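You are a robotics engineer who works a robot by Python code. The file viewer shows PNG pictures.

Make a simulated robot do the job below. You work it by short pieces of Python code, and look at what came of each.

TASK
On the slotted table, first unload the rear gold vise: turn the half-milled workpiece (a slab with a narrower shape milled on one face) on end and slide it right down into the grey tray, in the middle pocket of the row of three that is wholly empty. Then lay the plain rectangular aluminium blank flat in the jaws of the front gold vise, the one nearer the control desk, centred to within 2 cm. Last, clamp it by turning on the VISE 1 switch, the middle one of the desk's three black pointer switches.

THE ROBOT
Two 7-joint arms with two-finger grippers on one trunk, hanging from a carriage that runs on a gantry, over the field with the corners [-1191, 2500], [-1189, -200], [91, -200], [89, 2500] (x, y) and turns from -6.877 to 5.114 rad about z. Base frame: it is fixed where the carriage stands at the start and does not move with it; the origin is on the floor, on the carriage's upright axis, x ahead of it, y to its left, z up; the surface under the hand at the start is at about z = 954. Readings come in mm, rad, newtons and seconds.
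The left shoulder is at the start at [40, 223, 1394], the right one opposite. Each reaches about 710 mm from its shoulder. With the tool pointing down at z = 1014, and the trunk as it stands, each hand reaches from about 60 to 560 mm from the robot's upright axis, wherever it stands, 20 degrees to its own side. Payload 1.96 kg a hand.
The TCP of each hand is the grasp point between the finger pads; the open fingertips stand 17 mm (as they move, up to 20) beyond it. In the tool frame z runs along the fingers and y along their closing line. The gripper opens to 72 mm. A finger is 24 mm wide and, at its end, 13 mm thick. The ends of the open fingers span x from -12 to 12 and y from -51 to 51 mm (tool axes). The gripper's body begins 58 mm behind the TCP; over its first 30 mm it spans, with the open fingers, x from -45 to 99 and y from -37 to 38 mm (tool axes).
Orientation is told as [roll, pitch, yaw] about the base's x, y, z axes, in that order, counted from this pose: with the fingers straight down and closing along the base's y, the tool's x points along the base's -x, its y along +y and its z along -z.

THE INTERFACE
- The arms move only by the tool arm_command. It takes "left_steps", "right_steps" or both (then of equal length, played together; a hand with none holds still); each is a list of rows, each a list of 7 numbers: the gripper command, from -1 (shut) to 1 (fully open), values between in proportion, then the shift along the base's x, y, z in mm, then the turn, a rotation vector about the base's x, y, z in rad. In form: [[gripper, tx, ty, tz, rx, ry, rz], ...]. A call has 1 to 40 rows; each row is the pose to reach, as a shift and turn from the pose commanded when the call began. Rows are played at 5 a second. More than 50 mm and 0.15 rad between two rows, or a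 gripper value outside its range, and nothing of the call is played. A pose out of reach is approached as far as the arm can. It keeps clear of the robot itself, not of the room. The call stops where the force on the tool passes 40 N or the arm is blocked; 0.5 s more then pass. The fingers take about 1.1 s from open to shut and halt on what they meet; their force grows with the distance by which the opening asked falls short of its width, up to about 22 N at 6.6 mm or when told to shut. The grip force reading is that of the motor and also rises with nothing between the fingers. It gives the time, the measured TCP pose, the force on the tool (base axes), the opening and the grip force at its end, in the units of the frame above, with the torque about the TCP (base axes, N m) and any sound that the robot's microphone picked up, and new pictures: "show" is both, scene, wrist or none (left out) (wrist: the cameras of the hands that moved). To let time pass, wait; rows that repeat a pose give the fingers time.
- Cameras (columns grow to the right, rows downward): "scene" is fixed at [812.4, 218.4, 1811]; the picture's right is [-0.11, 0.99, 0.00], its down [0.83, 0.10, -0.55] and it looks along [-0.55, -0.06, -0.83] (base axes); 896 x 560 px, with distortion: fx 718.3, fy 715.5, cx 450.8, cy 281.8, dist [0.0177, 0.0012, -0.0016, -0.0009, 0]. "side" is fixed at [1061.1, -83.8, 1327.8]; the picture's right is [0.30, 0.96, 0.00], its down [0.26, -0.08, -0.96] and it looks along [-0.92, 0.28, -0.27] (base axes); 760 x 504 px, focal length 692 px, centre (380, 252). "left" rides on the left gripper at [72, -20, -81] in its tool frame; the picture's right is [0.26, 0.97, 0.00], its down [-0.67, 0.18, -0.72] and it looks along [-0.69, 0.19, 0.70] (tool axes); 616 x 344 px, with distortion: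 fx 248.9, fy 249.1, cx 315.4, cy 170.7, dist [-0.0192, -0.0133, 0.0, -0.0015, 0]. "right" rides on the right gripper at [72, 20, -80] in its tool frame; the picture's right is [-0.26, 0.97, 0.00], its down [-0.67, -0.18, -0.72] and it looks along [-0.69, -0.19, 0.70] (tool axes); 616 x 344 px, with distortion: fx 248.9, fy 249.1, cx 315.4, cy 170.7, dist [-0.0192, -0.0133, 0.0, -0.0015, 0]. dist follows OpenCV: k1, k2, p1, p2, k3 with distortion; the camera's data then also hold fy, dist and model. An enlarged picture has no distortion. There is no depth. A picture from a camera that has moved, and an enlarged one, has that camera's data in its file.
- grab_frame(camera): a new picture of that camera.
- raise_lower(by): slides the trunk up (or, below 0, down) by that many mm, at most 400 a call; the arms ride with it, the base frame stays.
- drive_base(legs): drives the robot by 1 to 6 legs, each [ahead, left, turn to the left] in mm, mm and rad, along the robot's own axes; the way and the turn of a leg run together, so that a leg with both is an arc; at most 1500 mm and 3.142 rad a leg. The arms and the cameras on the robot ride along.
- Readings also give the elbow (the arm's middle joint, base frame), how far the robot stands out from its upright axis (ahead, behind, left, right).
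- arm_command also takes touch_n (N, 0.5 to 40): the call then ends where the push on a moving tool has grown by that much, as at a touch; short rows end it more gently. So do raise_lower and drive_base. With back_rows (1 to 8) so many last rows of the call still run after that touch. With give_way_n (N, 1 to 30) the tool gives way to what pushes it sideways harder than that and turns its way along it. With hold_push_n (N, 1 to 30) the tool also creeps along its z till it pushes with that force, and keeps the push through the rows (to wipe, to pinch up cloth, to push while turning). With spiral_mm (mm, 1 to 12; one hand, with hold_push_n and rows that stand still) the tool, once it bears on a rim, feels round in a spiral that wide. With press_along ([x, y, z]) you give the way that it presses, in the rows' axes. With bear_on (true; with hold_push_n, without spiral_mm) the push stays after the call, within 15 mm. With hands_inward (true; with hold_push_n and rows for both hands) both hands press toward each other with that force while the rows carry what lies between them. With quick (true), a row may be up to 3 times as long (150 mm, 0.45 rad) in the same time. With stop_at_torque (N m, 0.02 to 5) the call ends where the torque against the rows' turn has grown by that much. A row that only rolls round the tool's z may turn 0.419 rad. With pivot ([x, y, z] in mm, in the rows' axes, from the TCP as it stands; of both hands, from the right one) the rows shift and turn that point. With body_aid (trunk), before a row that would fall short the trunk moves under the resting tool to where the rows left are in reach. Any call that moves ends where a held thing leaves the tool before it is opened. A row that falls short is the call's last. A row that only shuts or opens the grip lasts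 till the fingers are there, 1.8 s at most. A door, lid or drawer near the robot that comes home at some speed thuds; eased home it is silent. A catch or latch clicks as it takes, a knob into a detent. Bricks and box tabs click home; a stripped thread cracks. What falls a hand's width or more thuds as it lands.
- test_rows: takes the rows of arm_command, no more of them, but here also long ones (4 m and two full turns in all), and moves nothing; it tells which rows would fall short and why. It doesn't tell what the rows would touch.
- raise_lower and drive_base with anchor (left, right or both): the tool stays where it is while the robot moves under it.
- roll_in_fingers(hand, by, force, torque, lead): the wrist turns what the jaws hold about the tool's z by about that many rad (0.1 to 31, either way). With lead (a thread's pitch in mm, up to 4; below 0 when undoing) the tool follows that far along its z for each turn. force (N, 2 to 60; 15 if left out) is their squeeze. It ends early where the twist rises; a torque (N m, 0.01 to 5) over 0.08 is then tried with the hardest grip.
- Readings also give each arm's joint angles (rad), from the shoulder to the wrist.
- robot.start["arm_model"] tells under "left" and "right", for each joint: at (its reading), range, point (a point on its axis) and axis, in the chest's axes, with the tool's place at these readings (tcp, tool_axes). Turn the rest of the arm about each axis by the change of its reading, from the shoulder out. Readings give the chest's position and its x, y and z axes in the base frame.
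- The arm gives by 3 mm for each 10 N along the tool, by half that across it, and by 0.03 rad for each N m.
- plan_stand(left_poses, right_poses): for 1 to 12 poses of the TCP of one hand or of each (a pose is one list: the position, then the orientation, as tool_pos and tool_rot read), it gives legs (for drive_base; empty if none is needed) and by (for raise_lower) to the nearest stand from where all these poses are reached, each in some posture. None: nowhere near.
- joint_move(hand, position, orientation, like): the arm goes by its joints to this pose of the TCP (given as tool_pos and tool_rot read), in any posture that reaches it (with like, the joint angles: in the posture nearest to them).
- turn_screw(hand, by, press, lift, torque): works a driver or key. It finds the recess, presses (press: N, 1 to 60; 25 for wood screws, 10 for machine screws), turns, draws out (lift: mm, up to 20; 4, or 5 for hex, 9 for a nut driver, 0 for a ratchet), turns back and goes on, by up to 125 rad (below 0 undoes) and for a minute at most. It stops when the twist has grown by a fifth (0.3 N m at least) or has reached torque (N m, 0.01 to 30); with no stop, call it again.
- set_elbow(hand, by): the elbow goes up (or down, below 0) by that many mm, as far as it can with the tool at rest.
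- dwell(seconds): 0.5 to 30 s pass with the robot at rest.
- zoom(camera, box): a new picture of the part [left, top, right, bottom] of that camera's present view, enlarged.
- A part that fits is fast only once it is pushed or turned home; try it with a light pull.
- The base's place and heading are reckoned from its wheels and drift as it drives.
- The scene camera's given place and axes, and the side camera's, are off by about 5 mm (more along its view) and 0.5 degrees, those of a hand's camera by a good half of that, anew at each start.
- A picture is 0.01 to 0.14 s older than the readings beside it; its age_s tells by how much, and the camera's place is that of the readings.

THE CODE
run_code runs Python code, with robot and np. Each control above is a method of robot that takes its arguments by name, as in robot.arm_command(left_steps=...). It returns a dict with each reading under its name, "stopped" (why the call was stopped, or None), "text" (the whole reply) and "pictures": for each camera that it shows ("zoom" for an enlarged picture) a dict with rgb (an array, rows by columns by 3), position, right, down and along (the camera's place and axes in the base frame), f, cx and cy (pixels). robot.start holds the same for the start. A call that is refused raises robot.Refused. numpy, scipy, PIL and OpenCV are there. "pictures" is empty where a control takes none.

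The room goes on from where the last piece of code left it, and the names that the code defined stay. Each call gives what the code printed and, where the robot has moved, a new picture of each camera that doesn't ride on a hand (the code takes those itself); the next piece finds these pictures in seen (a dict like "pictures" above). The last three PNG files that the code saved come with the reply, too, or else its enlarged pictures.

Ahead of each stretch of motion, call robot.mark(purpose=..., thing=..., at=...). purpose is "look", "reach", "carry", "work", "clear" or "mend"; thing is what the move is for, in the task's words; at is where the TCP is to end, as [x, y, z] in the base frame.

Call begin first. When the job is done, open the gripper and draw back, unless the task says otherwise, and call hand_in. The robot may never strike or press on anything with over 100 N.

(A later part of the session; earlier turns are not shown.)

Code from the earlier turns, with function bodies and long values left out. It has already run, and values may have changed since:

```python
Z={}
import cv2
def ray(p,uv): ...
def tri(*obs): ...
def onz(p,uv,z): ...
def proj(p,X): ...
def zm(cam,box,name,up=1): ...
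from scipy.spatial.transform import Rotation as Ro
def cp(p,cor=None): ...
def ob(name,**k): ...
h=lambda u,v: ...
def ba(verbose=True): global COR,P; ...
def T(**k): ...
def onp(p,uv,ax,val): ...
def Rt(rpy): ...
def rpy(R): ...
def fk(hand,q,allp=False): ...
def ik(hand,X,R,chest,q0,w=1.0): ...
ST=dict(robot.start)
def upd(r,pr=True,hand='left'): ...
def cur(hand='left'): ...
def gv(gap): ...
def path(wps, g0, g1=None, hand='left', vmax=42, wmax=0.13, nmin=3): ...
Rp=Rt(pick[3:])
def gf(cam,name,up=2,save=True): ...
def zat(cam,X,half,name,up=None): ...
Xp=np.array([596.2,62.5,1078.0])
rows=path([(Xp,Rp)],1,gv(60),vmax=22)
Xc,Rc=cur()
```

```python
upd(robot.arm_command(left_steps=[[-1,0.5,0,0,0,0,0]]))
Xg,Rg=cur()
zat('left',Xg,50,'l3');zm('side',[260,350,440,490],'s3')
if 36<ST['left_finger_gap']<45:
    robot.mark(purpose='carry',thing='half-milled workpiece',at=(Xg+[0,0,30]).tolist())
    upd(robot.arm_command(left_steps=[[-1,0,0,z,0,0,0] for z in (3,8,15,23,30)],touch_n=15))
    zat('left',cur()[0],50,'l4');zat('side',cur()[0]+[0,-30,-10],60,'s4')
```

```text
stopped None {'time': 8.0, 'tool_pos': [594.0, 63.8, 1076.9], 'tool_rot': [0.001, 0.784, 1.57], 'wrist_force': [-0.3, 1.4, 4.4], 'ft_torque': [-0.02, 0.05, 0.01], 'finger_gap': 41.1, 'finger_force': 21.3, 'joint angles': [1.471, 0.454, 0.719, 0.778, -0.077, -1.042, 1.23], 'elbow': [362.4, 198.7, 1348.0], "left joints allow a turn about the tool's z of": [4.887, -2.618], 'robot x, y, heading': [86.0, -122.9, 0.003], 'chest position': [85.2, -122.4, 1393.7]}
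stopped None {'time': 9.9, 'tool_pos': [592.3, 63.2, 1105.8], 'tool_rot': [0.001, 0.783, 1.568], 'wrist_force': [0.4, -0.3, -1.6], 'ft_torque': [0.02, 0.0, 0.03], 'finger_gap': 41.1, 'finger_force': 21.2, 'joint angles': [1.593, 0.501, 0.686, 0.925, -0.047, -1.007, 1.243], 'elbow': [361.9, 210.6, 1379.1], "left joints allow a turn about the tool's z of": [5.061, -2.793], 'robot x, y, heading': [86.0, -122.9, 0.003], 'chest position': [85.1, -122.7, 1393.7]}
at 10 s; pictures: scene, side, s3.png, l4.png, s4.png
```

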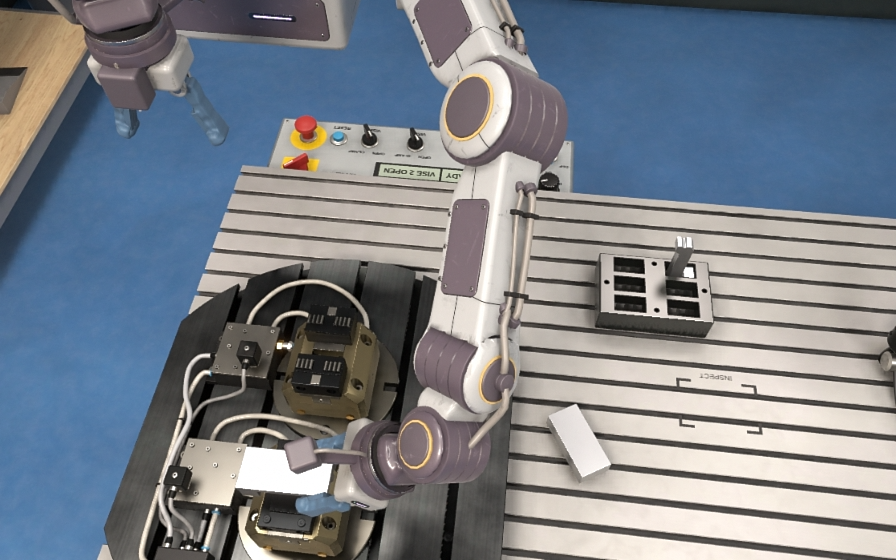

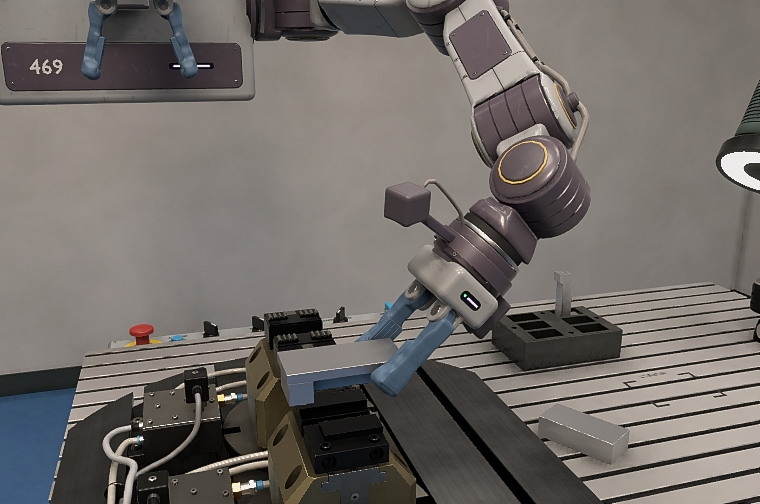

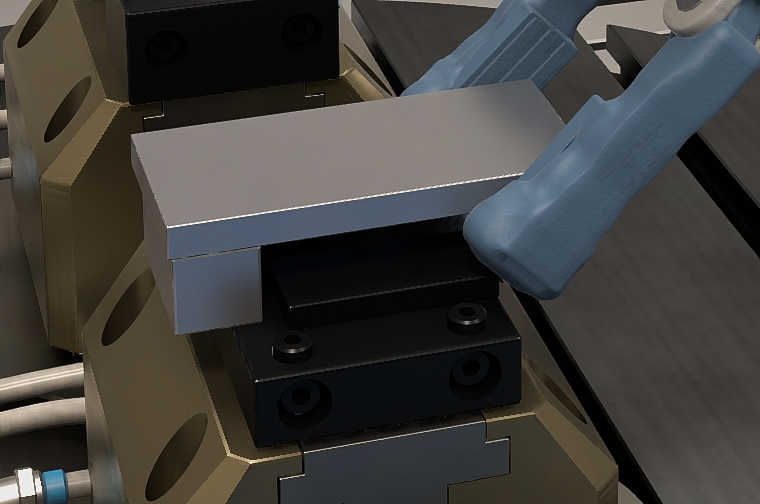

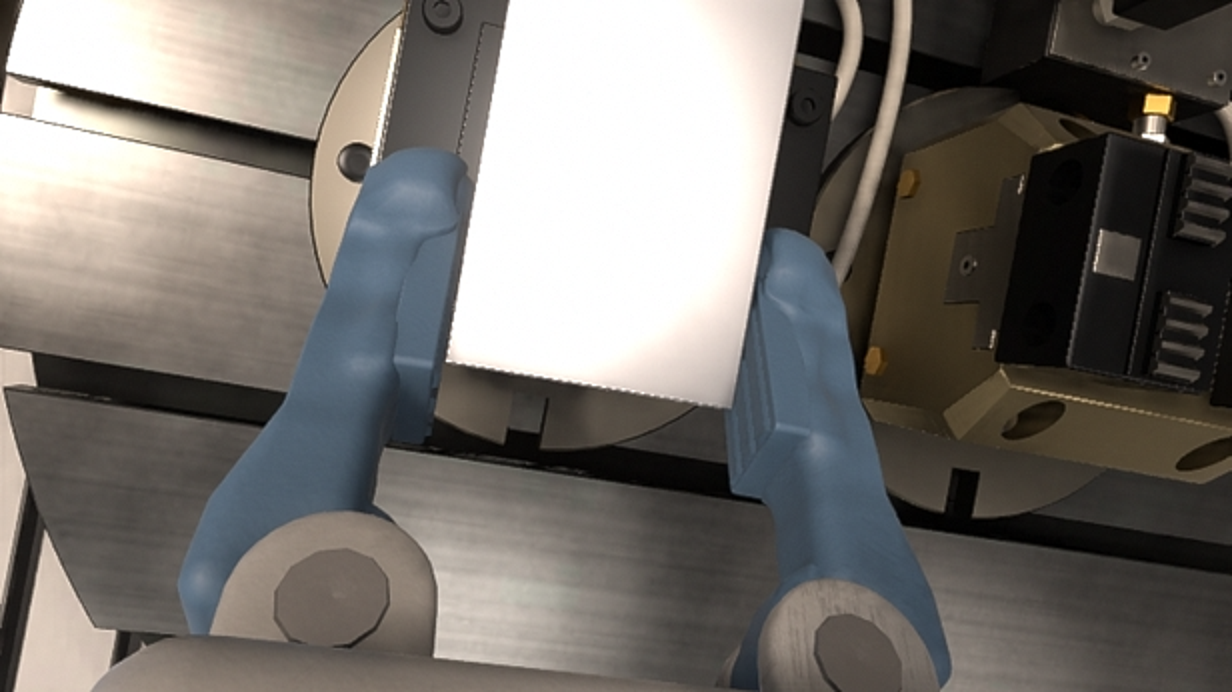

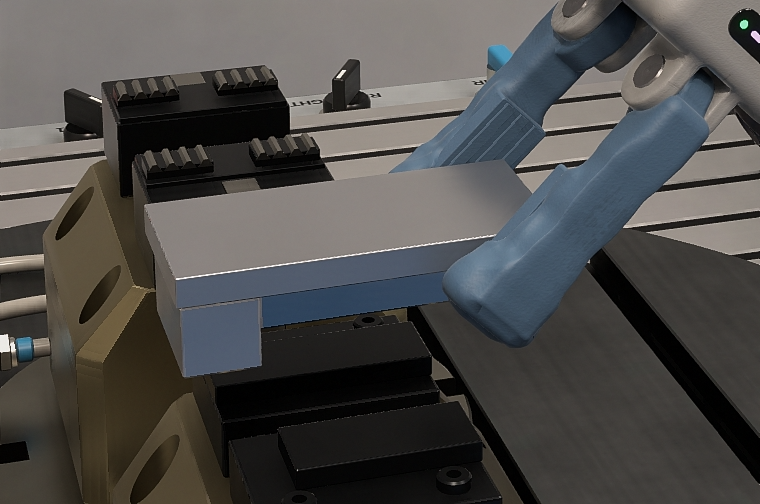

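```python
CMD={'left':[np.array([595.0,62.7,1107.2]),Rt([0,0.785,1.570])]}
def cur(hand='left'): return CMD[hand][0].copy(),CMD[hand][1].copy()
def go(rows,hand='left',**k):
    r=upd(robot.arm_command(**{hand+'_steps':rows},**k),hand=hand)
    if r['stopped'] is None and 'hold_push_n' not in k and 'give_way_n' not in k:
        CMD[hand][0]=CMD[hand][0]+rows[-1][1:4];CMD[hand][1]=Ro.from_rotvec(rows[-1][4:]).as_matrix()@CMD[hand][1]
    else: CMD[hand]=[np.array(r[hand+'_tool_pos'],float),Rt(r[hand+'_tool_rot'])]
    print('cmd',CMD[hand][0],rpy(CMD[hand][1]).round(3).tolist());return r
def mix(Ra,Rb,t): return Ro.from_rotvec(t*Ro.from_matrix(Rb@Ra.T).as_rotvec()).as_matrix()@Ra
Rq=Rt([0,-np.pi/4,0]);Xq=np.array([209,405,1037.])
Ra=cur()[1]
rows=path([([565,135,1145],mix(Ra,Rq,.13)),([385,325,1135],mix(Ra,Rq,.62)),([222,400,1075],mix(Ra,Rq,.98)),(Xq,Rq)],-1,vmax=38,wmax=0.12)
t=robot.test_rows(left_steps=rows)['text'];print(len(rows),t)
if t.startswith('every row'):
    robot.mark(purpose='carry',thing='half-milled workpiece to the middle pocket of the empty row of the grey tray',at=[209,405,1000])
    go(rows)
    zat('scene',[220,405,985],55,'c5');zat('side',[220,405,990],62,'s5');gf('left','l5')
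```

```text
21 every row is in reach
stopped None {'time': 14.7, 'tool_pos': [207.6, 408.6, 1036.7], 'tool_rot': [0.0, -0.784, -0.001], 'wrist_force': [-0.2, -0.4, -1.0], 'ft_torque': [0.02, 0.0, -0.01], 'finger_gap': 41.1, 'finger_force': 21.7, 'joint angles': [2.611, 1.482, -1.499, 1.574, -1.244, -0.023, -1.491], 'elbow': [125.5, 363.0, 1389.1], "left joints allow a turn about the tool's z of": [1.396, -4.363], 'robot x, y, heading': [86.0, -122.9, 0.003], 'chest position': [85.1, -122.7, 1393.7]}
cmd [ 209.  405. 1037.] [0.0, -0.785, 0.0]
at 15 s; pictures: scene, side, c5.png, s5.png, l5.png
```

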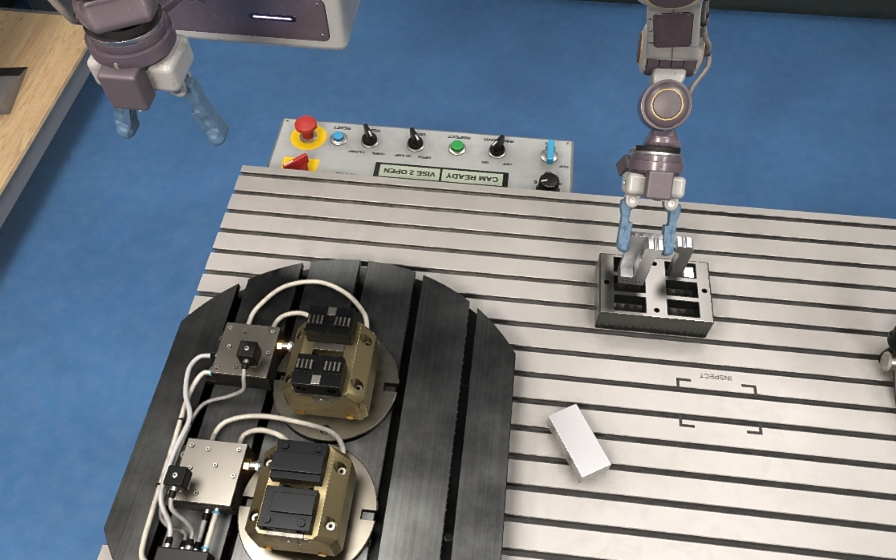

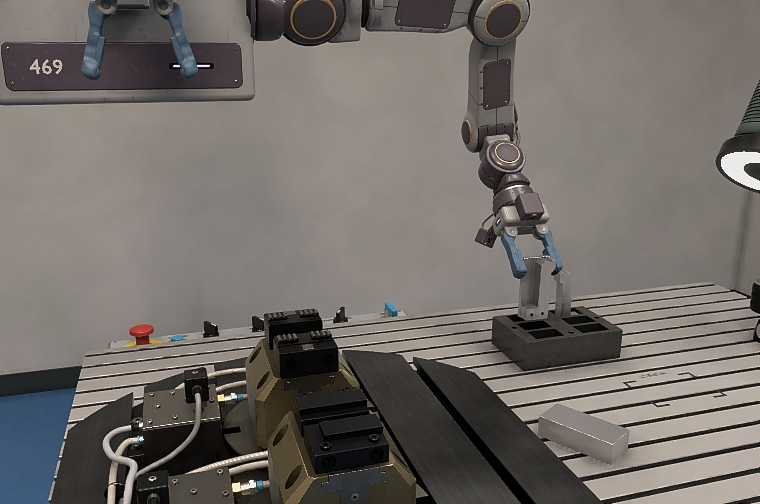

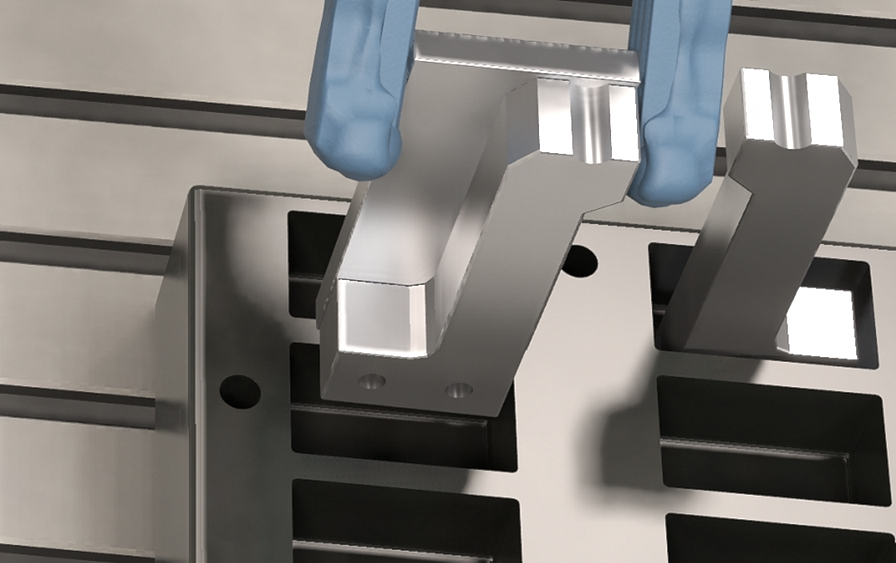

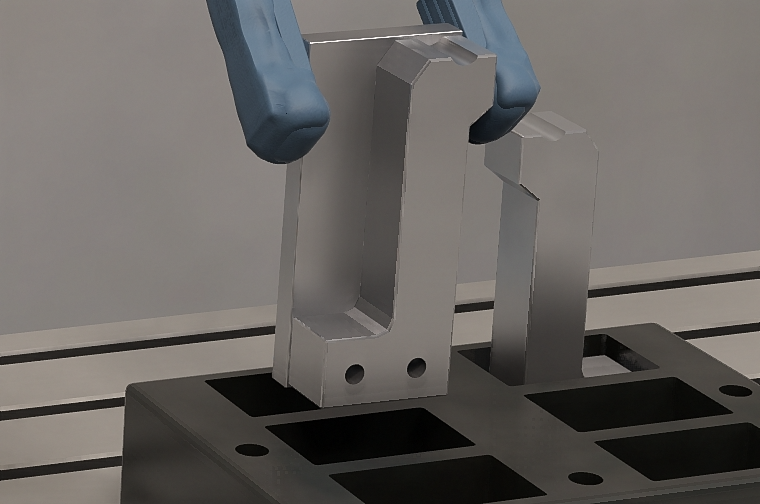

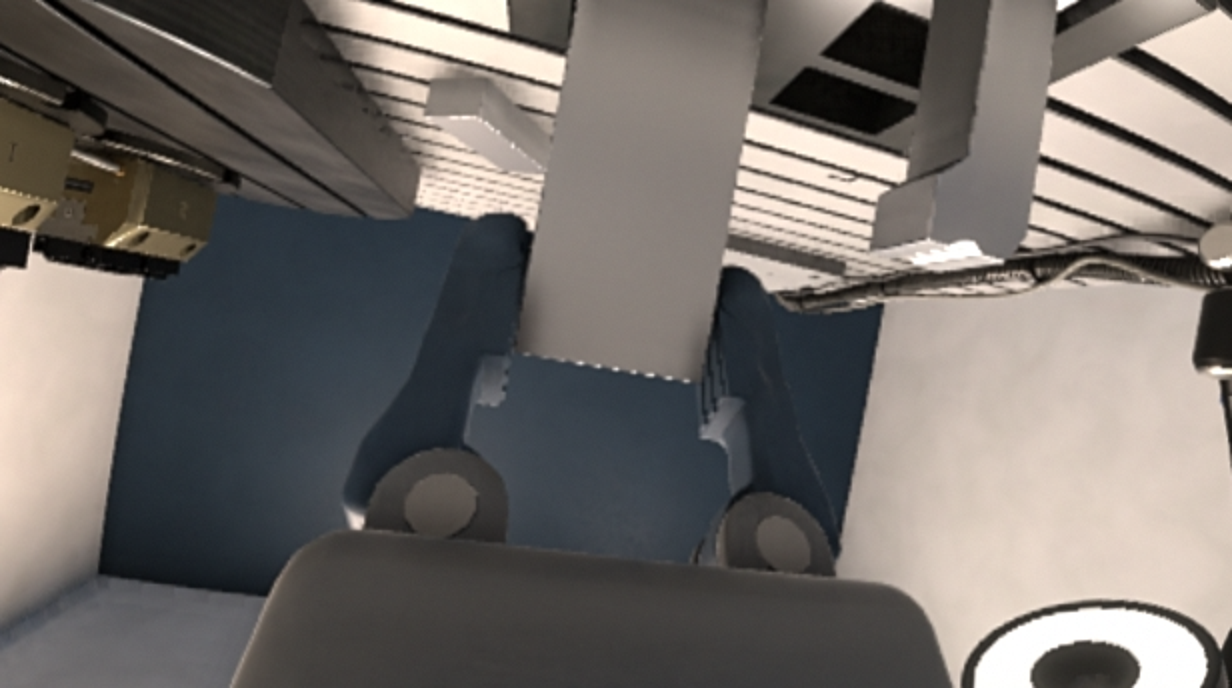

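```python
print('front bottom',T(c5=(321,400),s5=(322,407)),T(c5=(499,417),s5=(447,395)))
print('holes',T(c5=(372,381),s5=(354.5,374)),T(c5=(459,390),s5=(416.5,368)))
print('slab bottom back',T(c5=(316,305),s5=(272,378)),'front',T(c5=(316,328),s5=(287,388)))
print('slab top',T(c5=(639,83),s5=(462,31)),T(c5=(636,52),s5=(446,23)))
print('head',T(c5=(540,151),s5=(430,61)),T(c5=(639,161),s5=(496,55)))
print('tray holes',T(c5=(240,392),s5=(252,450)),P['th0'])
zt=941.6
print('pocket m',[onp('m',uv,2,zt) for uv in [(318,262),(572,285),(444,212),(446,336)]])
zat('scene',[220,405,955],30,'c6');zat('side',[220,405,955],32,'s6');zat('side',[215,405,1035],32,'s6b')
```

```text
front bottom (array([229.7, 385.8, 954.9]), [0.0, 0.0]) (array([228.9, 421. , 953.8]), [0.2, 0.2])
holes (array([229.2, 394.4, 962.5]), [0.0, 0.0]) (array([229.3, 411.5, 962.2]), [0.0, 0.0])
slab bottom back (array([205.5, 385.2, 953.5]), [0.3, 0.3]) front (array([211.3, 385.7, 953.2]), [0.3, 0.3])
slab top (array([ 212.1,  428. , 1042.7]), [0.0, 0.0]) (array([ 204.8,  427.8, 1042.7]), [0.1, 0.1])
head (array([ 229. ,  409.5, 1041.5]), [0.0, 0.0]) (array([ 229.2,  427.5, 1041.5]), [0.1, 0.1])
tray holes (array([220.4, 372.3, 941.6]), [0.0, 0.0]) [220.4 372.3 941.6]
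pocket m [array([220.3, 382.3, 941.6]), array([220.3, 427.4, 941.6]), array([206.9, 405.1, 941.6]), array([233.6, 404.8, 941.6])]
at 15 s; pictures: c6.png, s6.png, s6b.png
```

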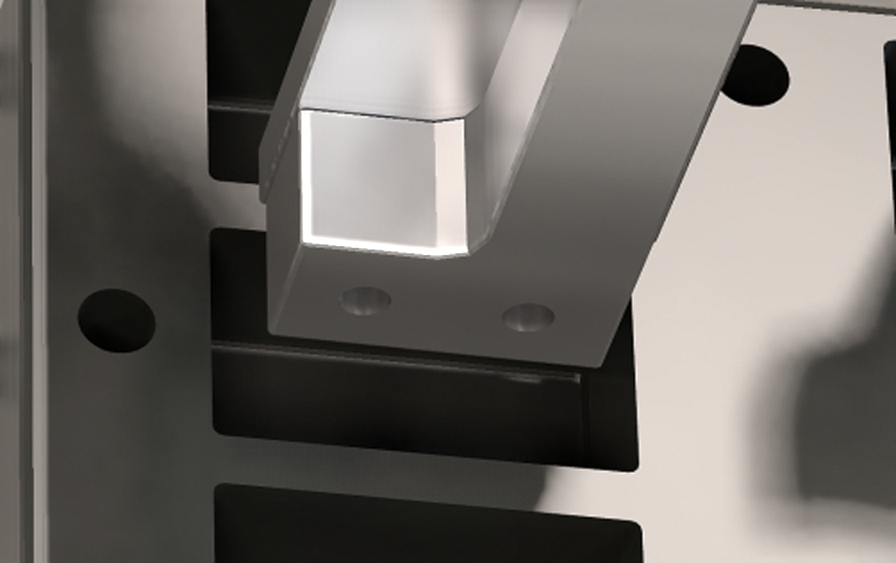

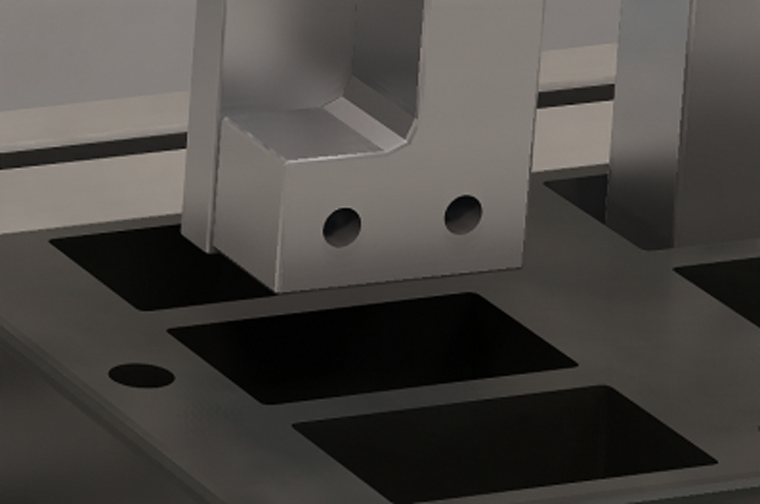

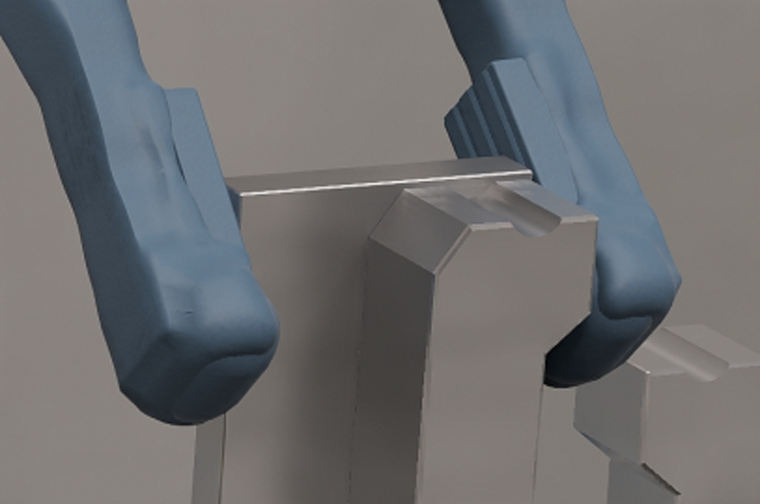

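```python
go([[-1,2,-1.3,-3,0.004,0,0],[-1,3.1,-2.0,-6,0.006,0,0],[-1,3.1,-2.0,-8.5,0.006,0,0]])
zat('scene',[220,405,955],30,'c7');zat('side',[220,405,955],32,'s7')
```

```text
stopped None {'time': 15.8, 'tool_pos': [209.7, 403.0, 1028.4], 'tool_rot': [0.012, -0.784, -0.01], 'wrist_force': [0.4, 0.1, -1.1], 'ft_torque': [0.02, 0.0, 0.0], 'finger_gap': 41.1, 'finger_force': 21.3, 'joint angles': [2.62, 1.499, -1.477, 1.58, -1.213, -0.01, -1.517], 'elbow': [122.5, 364.3, 1384.9], "left joints allow a turn about the tool's z of": [1.396, -4.538], 'robot x, y, heading': [86.0, -122.9, 0.003], 'chest position': [85.1, -122.7, 1393.7]}
cmd [ 212.1  403.  1028.5] [0.008, -0.785, -0.006]
at 16 s; pictures: scene, side, c7.png, s7.png
```

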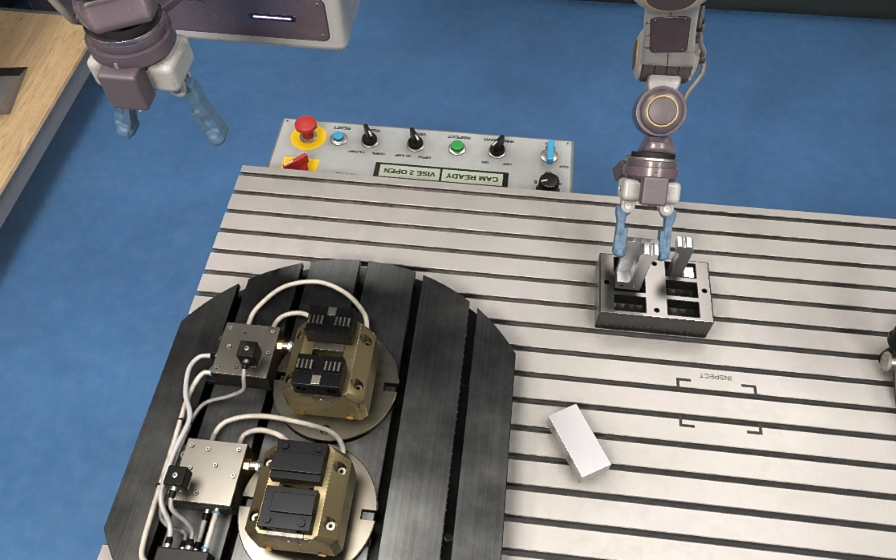

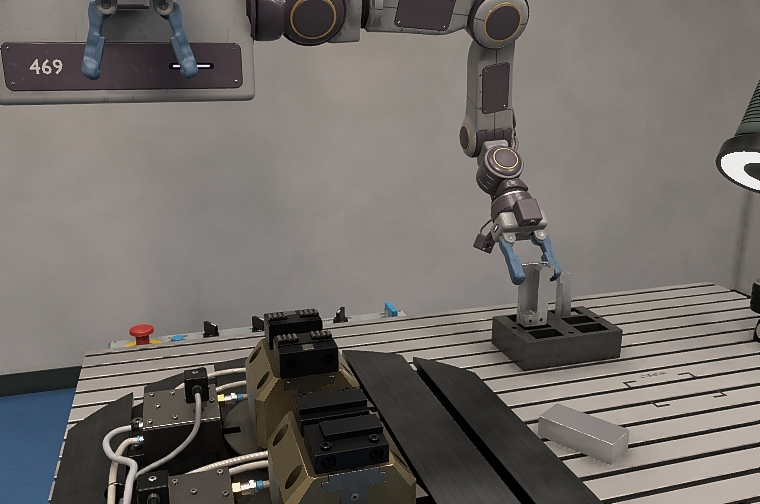

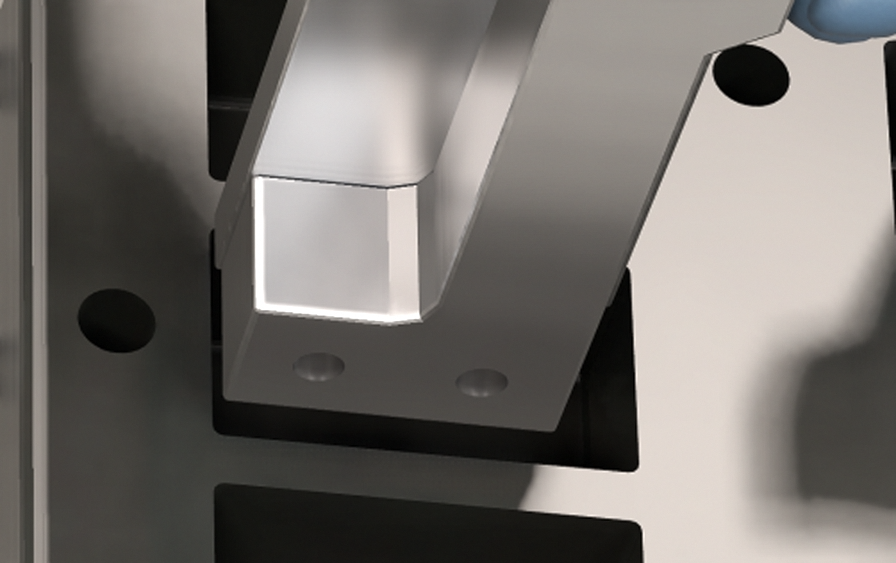

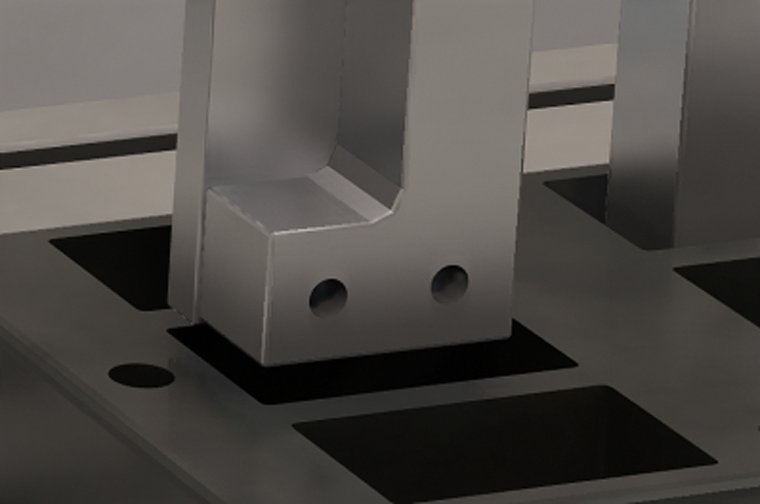

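```python
a=(T(c6=(365,300.5),s6=(342,227))[0]+T(c6=(528,317),s6=(463,214.5))[0])/2
b=(T(c7=(319,366.5),s7=(328,298))[0]+T(c7=(481.5,383),s7=(449.5,284.5))[0])/2
print(a,b,b-a)
print(T(c7=(223,400),s7=(264,367)),T(c7=(555,432),s7=(511,338)),T(c7=(217,269),s7=(194,323)))
print(onp('s7',(168,305),2,945.2),onp('c7',(612,305),2,945.2),onp('c7',(217,269),2,945.2))
```

```text
[229.2 402.9 962.4] [232.8 399.6 954.6] [ 3.6 -3.4 -7.8]
(array([232.5, 382.7, 946.3]), [0.1, 0.1]) (array([232.5, 417.6, 946.1]), [0.1, 0.1]) (array([215.1, 382.3, 945.5]), [0.0, 0.0])
[207.9 382.4 945.2] [214.9 424.3 945.2] [214.9 382.4 945.2]
at 16 s; pictures: none, as the robot has not moved
```

```python
rows=[[-1,-0.2,1.5,-0.7,0,0,0],[-1,-0.2,1.5,-2,0,0,0]]+[[-1,-0.2,1.5,-z,0,0,0] for z in (4,6,9,13,17,20,22.5,24.5,26,27.5,29,30.5)]
r=go(rows,touch_n=4);print(r['text'][:400])
zat('scene',[220,405,965],50,'c8');zat('side',[220,405,970],55,'s8')
```

```text
stopped stopped in row 5 (left hand): the force on the tool changed by as much as was asked; the commanded pose now lies on the row's line, as far along as the tool got {'time': 17.4, 'tool_pos': [211.0, 404.7, 1025.9], 'tool_rot': [0.012, -0.784, -0.008], 'wrist_force': [-0.8, -0.5, -0.6], 'ft_torque': [0.02, 0.0, 0.0], 'finger_gap': 41.1, 'finger_force': 21.5, 'joint angles': [2.62, 1.515, -1.47, 1.56, -1.206, -0.014, -1.513], 'elbow': [120.1, 361.4, 1378.5], "left joints allow a turn about the tool's z of": [1.396, -4.363], 'robot x, y, heading': [86.0, -122.9, 0.003], 'chest position': [85.1, -122.7, 1393.6]}
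cmd [ 211.   404.7 1025.9] [0.012, -0.784, -0.008]
time: 17.4
left_tool_pos: [211.0, 404.7, 1025.9]
left_tool_rot: [0.012, -0.784, -0.008]
left_wrist_force: [-0.8, -0.5, -0.6]
left_ft_torque: [0.02, 0.0, 0.0]
left_finger_gap: 41.1
left_finger_force: 21.5
left_joint angles: [2.62, 1.515, -1.47, 1.56, -1.206, -0.014, -1.513]
left_elbow: [120.1, 361.4, 1378.5]
right_tool_pos: [339.8, -103.5, 1320.6]
right_tool_rot: [0.001, 0.0, -0.001]
right_wrist_fo
at 17 s; pictures: scene, side, c8.png, s8.png
```

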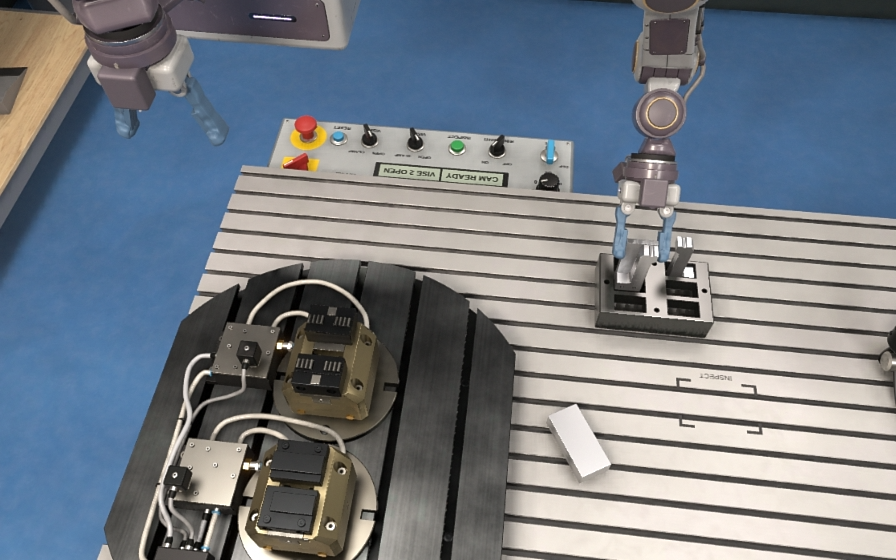

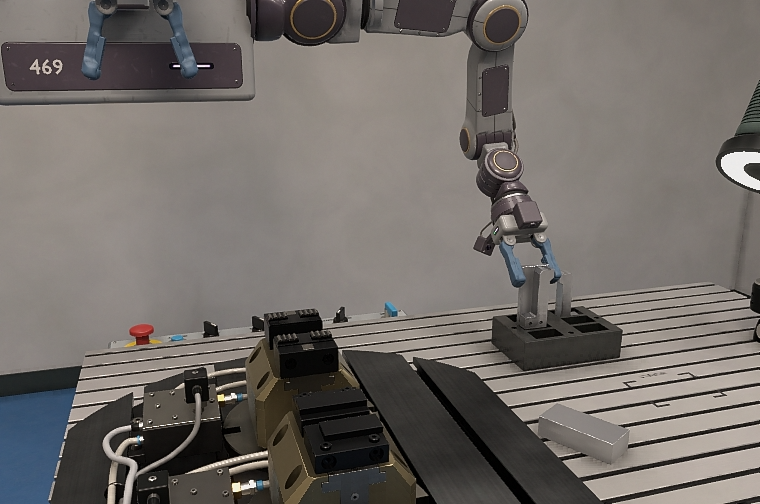

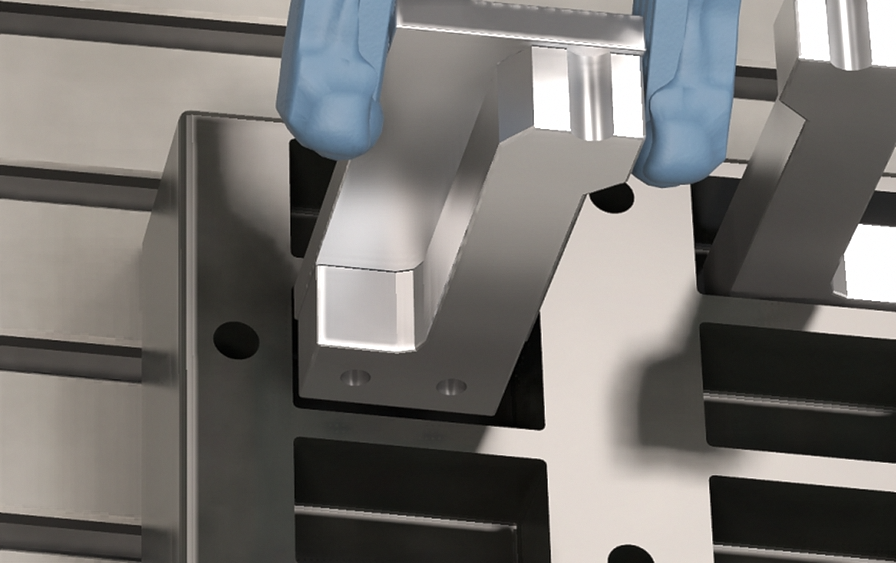

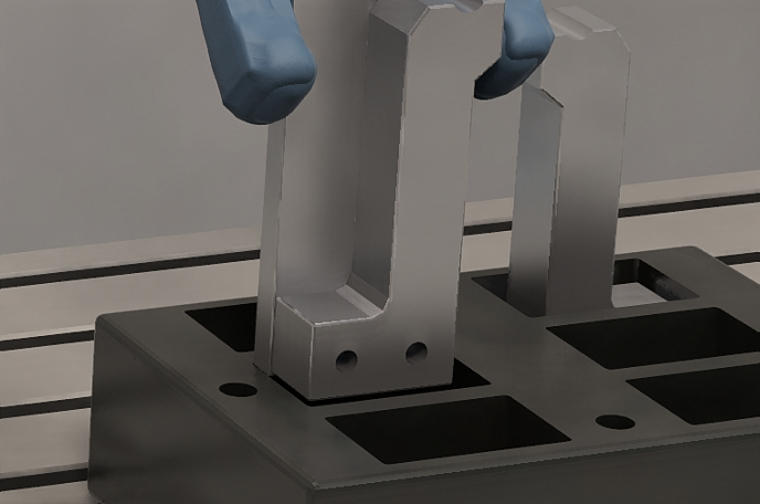

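```python
zat('scene',[220,405,955],30,'c9');zat('side',[220,405,955],32,'s9')
def track(n0,uv,n1,hw=45,sr=120):
    A=cv2.cvtColor(Z[n0]['rgb'],cv2.COLOR_RGB2GRAY);B=cv2.cvtColor(Z[n1]['rgb'],cv2.COLOR_RGB2GRAY)
    u,v=int(uv[0]),int(uv[1]);t=A[v-24:v+25,u-32:u+33]
    x0,y0=max(0,u-32-60),max(0,v-24-sr);m=cv2.matchTemplate(B[y0:v+25+sr,x0:u+33+60],t,cv2.TM_CCOEFF_NORMED)
    _,s,_,l=cv2.minMaxLoc(m);return (x0+l[0]+32+uv[0]-u,y0+l[1]+24+uv[1]-v)
def holes(c,s):
    return [T(**{c:track('c7',u,c),s:track('s7',v,s)})[0] for u,v in [((319,366.5),(328,298)),((481.5,383),(449.5,284.5))]]
H=holes('c9','s9');print(H,np.mean(H,0)-b)
```

```text
[array([231.9, 391.8, 950.5]), array([232.1, 408.9, 950.4])] [-0.8  0.7 -4.2]
at 17 s; pictures: c9.png, s9.png
```

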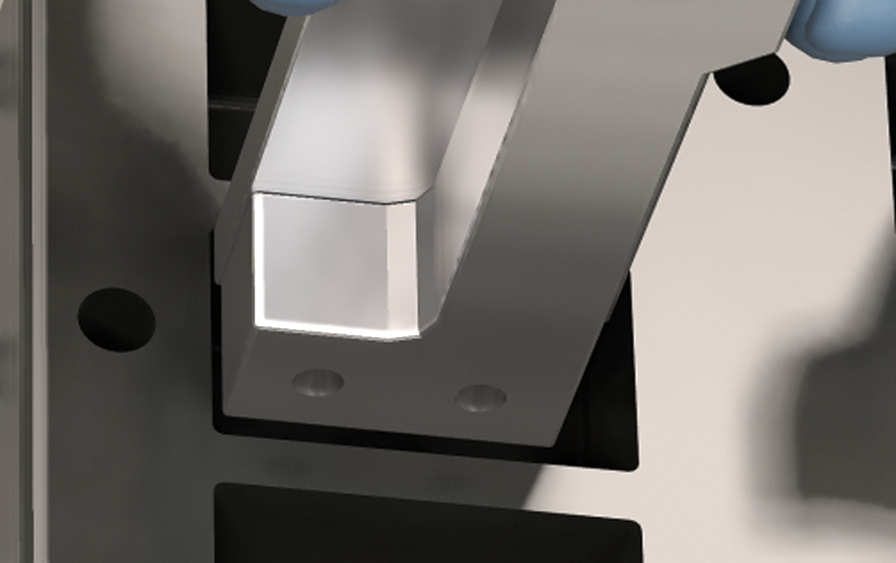

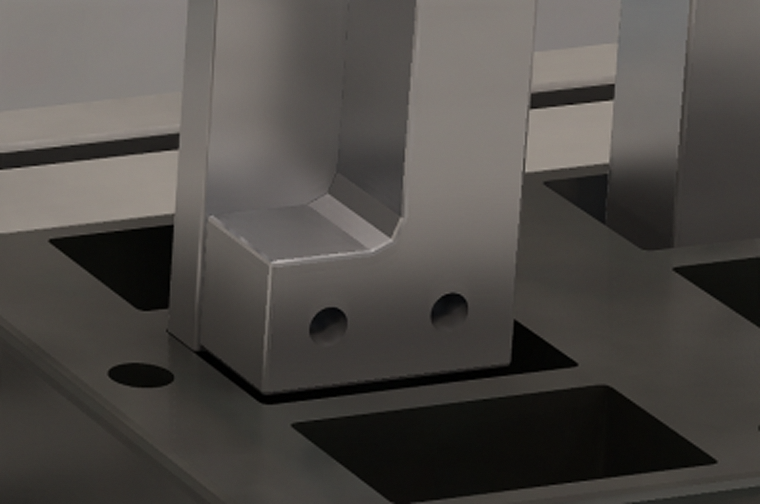

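```python
rows=[[-1,0.8,1.2,0.3,0,0,0],[-1,0.8,1.2,0,0,0,0]]+[[-1,0.8,1.2,-z,0,0,0] for z in (1,3,6,10,14,17,19.5,21.5,23,24.5,26,27.5)]
r=go(rows,touch_n=4)
zat('scene',[220,405,965],50,'c10');zat('side',[220,405,970],55,'s10')
```

```text
stopped stopped in row 13 (left hand): the force on the tool changed by as much as was asked; the commanded pose now lies on the row's line, as far along as the tool got {'time': 20.5, 'tool_pos': [211.3, 405.9, 1004.0], 'tool_rot': [0.013, -0.785, -0.01], 'wrist_force': [-0.4, 0.0, 0.0], 'ft_torque': [-0.06, -0.01, 0.02], 'finger_gap': 41.1, 'finger_force': 21.5, 'joint angles': [2.634, 1.593, -1.435, 1.473, -1.157, -0.028, -1.51], 'elbow': [115.6, 362.0, 1362.2], "left joints allow a turn about the tool's z of": [1.396, -4.363], 'robot x, y, heading': [86.0, -122.8, 0.003], 'chest position': [85.2, -122.6, 1393.6]}
cmd [ 211.3  405.9 1004. ] [0.013, -0.785, -0.01]
at 21 s; pictures: scene, side, c10.png, s10.png
```

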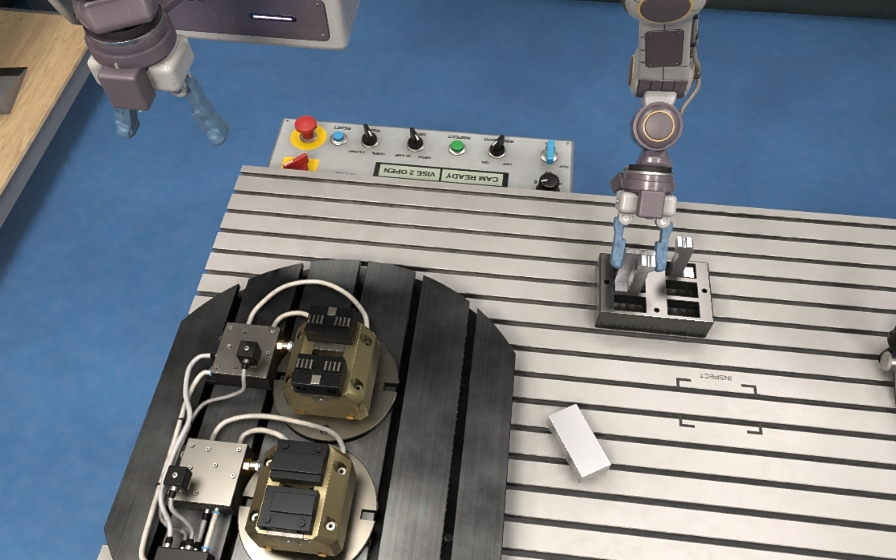

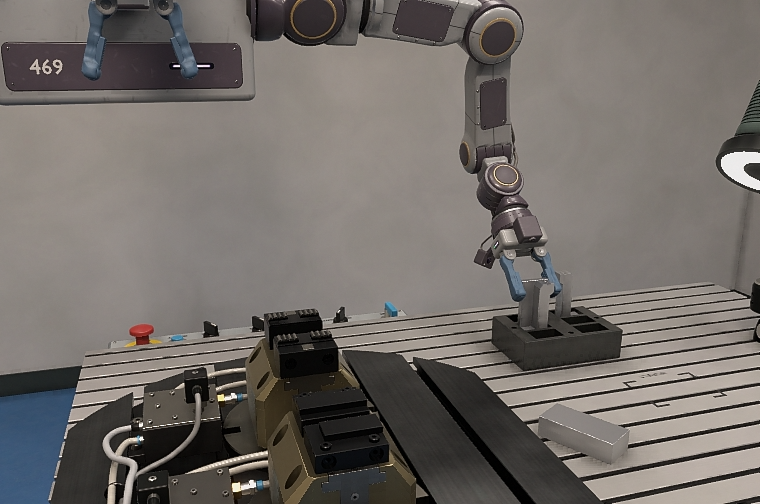

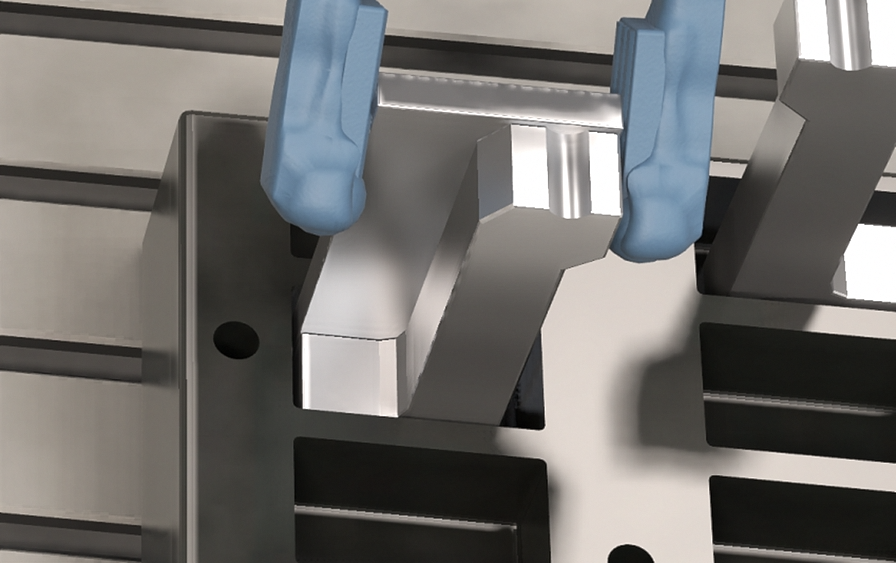

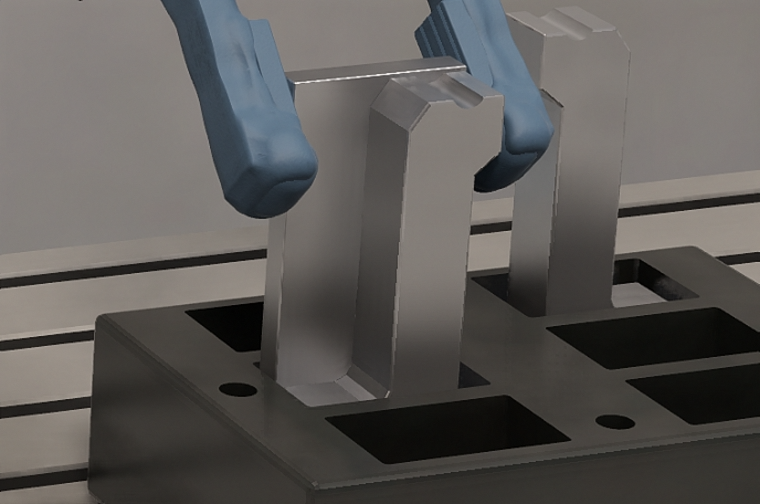

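```python
print('head',T(c10=(513,205),s10=(431,102)),T(c10=(621,215),s10=(503,95)))
print('other',T(c5=(746,140),s5=(521,137)),T(c5=(843,148),s5=(586,131)))
B=np.array([P['b%d'%i] for i in range(4)]);bc=B.mean(0);d=(B[3]-B[0])+(B[2]-B[1]);by=np.arctan2(d[1],d[0]);print(bc,np.degrees(by))
Rb=Rt([0,0,by]);Xb=np.array([bc[0],bc[1],922.5])
X0,Ra=cur()
rows=path([(X0+[-8,0,38],Ra),(X0+[40,-12,72],mix(Ra,Rb,.2)),([400,350,1040],mix(Ra,Rb,.9)),(Xb+[0,0,55],Rb)],gv(53),1,vmax=34)
for r_ in rows[:3]: r_[0]=gv(53)
for i,r_ in enumerate(rows[3:]): r_[0]=min(1,gv(53)+0.12*(i+1))
print(np.array(rows)[:,1:4]+X0,robot.test_rows(left_steps=rows)['text'])
print('plate edge',T(**{'p':h(110,60),'h':(88,36)}))
```

```text
head (array([ 233.4,  407.1, 1008.9]), [0.2, 0.2]) (array([ 232.9,  425.2, 1008.5]), [0.1, 0.1])
other (array([ 195.7,  457.4, 1007.3]), [0.3, 0.3]) (array([ 195.7,  476.1, 1007.3]), [0.2, 0.2])
[454.9 339.3 921.5] 30.149630739204618
[[ 207.7  405.9 1012. ]
 [ 203.5  405.9 1032.8]
 [ 214.9  403.1 1059.8]
 [ 241.6  396.4 1074.4]
 [ 269.5  388.8 1075.3]
 [ 294.3  381.3 1072.3]
 [ 318.1  373.8 1067.8]
 [ 342.6  366.1 1061.5]
 [ 369.5  358.  1052.7]
 [ 397.6  350.6 1041.1]
 [ 422.   345.2 1022.8]
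 [ 441.2  341.5  998.3]
 [ 451.6  339.8  982.8]
 [ 454.9  339.3  977.5]] every row is in reach
plate edge (array([415.2, 254.7, 939.2]), [5.2, 5.2])
at 21 s; pictures: scene, side
```

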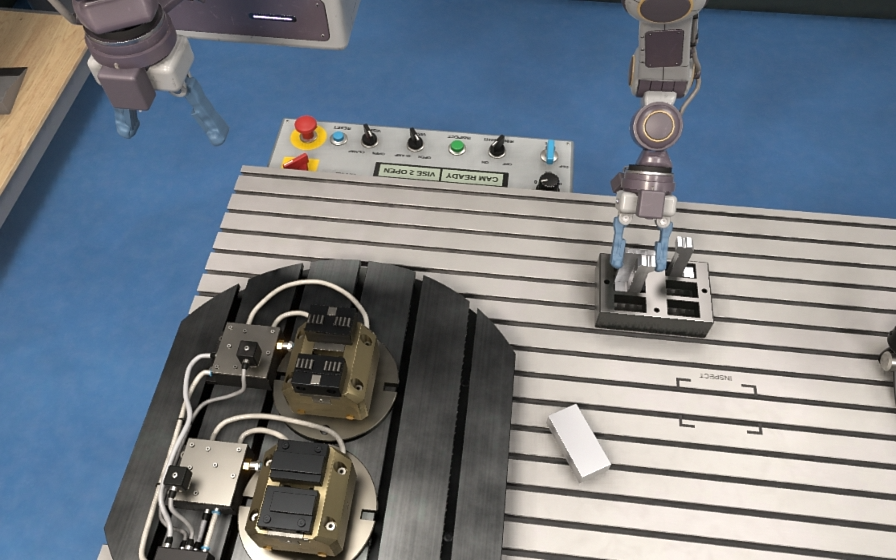

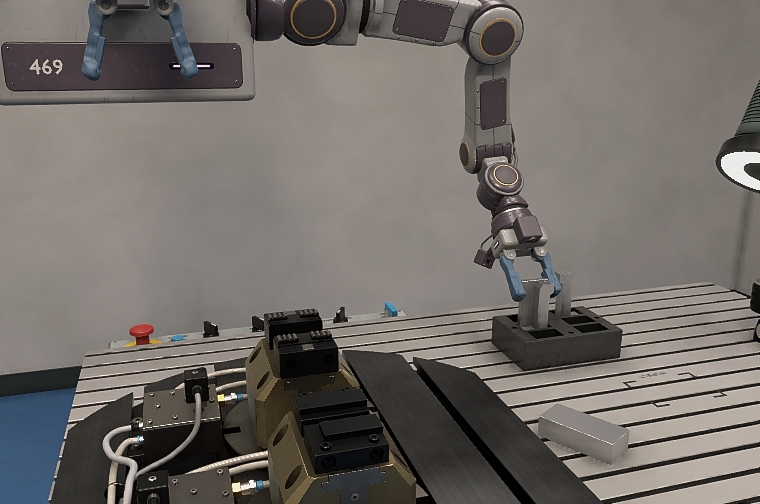

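```python
robot.mark(purpose='clear',thing='half-milled workpiece',at=X0.tolist())
go([[gv(53),0,0,0,0,0,0]])
if ST['left_finger_gap']>49:
    robot.mark(purpose='reach',thing='plain aluminium blank',at=Xb.tolist())
    go(rows)
    gf('left','l11',save=False);zat('left',bc,70,'l11z');zat('side',bc+[0,0,25],65,'s11');zat('side',[220,440,970],80,'s11t')
```

```text
stopped None {'time': 21.3, 'tool_pos': [211.1, 406.4, 1003.9], 'tool_rot': [0.011, -0.785, -0.01], 'wrist_force': [-1.2, 0.2, 0.9], 'mean force': [0.04, -0.02, -0.06], 'ft_torque': [-0.02, -0.04, -0.02], 'finger_gap': 53.3, 'finger_force': 0.1, 'joint angles': [2.634, 1.595, -1.435, 1.47, -1.157, -0.03, -1.506], 'elbow': [115.6, 362.0, 1362.2], "left joints allow a turn about the tool's z of": [1.396, -4.363], 'robot x, y, heading': [86.0, -122.9, 0.003], 'chest position': [85.2, -122.7, 1393.7]}
cmd [ 211.3  405.9 1004. ] [0.013, -0.785, -0.01]
stopped None {'time': 24.7, 'tool_pos': [456.6, 339.6, 975.6], 'tool_rot': [-0.003, 0.004, 0.531], 'wrist_force': [-0.1, -0.1, -0.3], 'ft_torque': [-0.02, 0.0, -0.03], 'finger_gap': 71.8, 'finger_force': 0.1, 'joint angles': [1.641, 0.675, 0.061, 1.164, 0.113, -0.461, -0.192], 'elbow': [330.3, 260.4, 1378.8], "left joints allow a turn about the tool's z of": [4.887, -4.014], 'robot x, y, heading': [86.0, -122.9, 0.003], 'chest position': [85.2, -122.7, 1393.5]}
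cmd [454.9 339.3 977.5] [-0.0, -0.0, 0.526]
at 25 s; pictures: scene, side, l11z.png, s11.png, s11t.png
```

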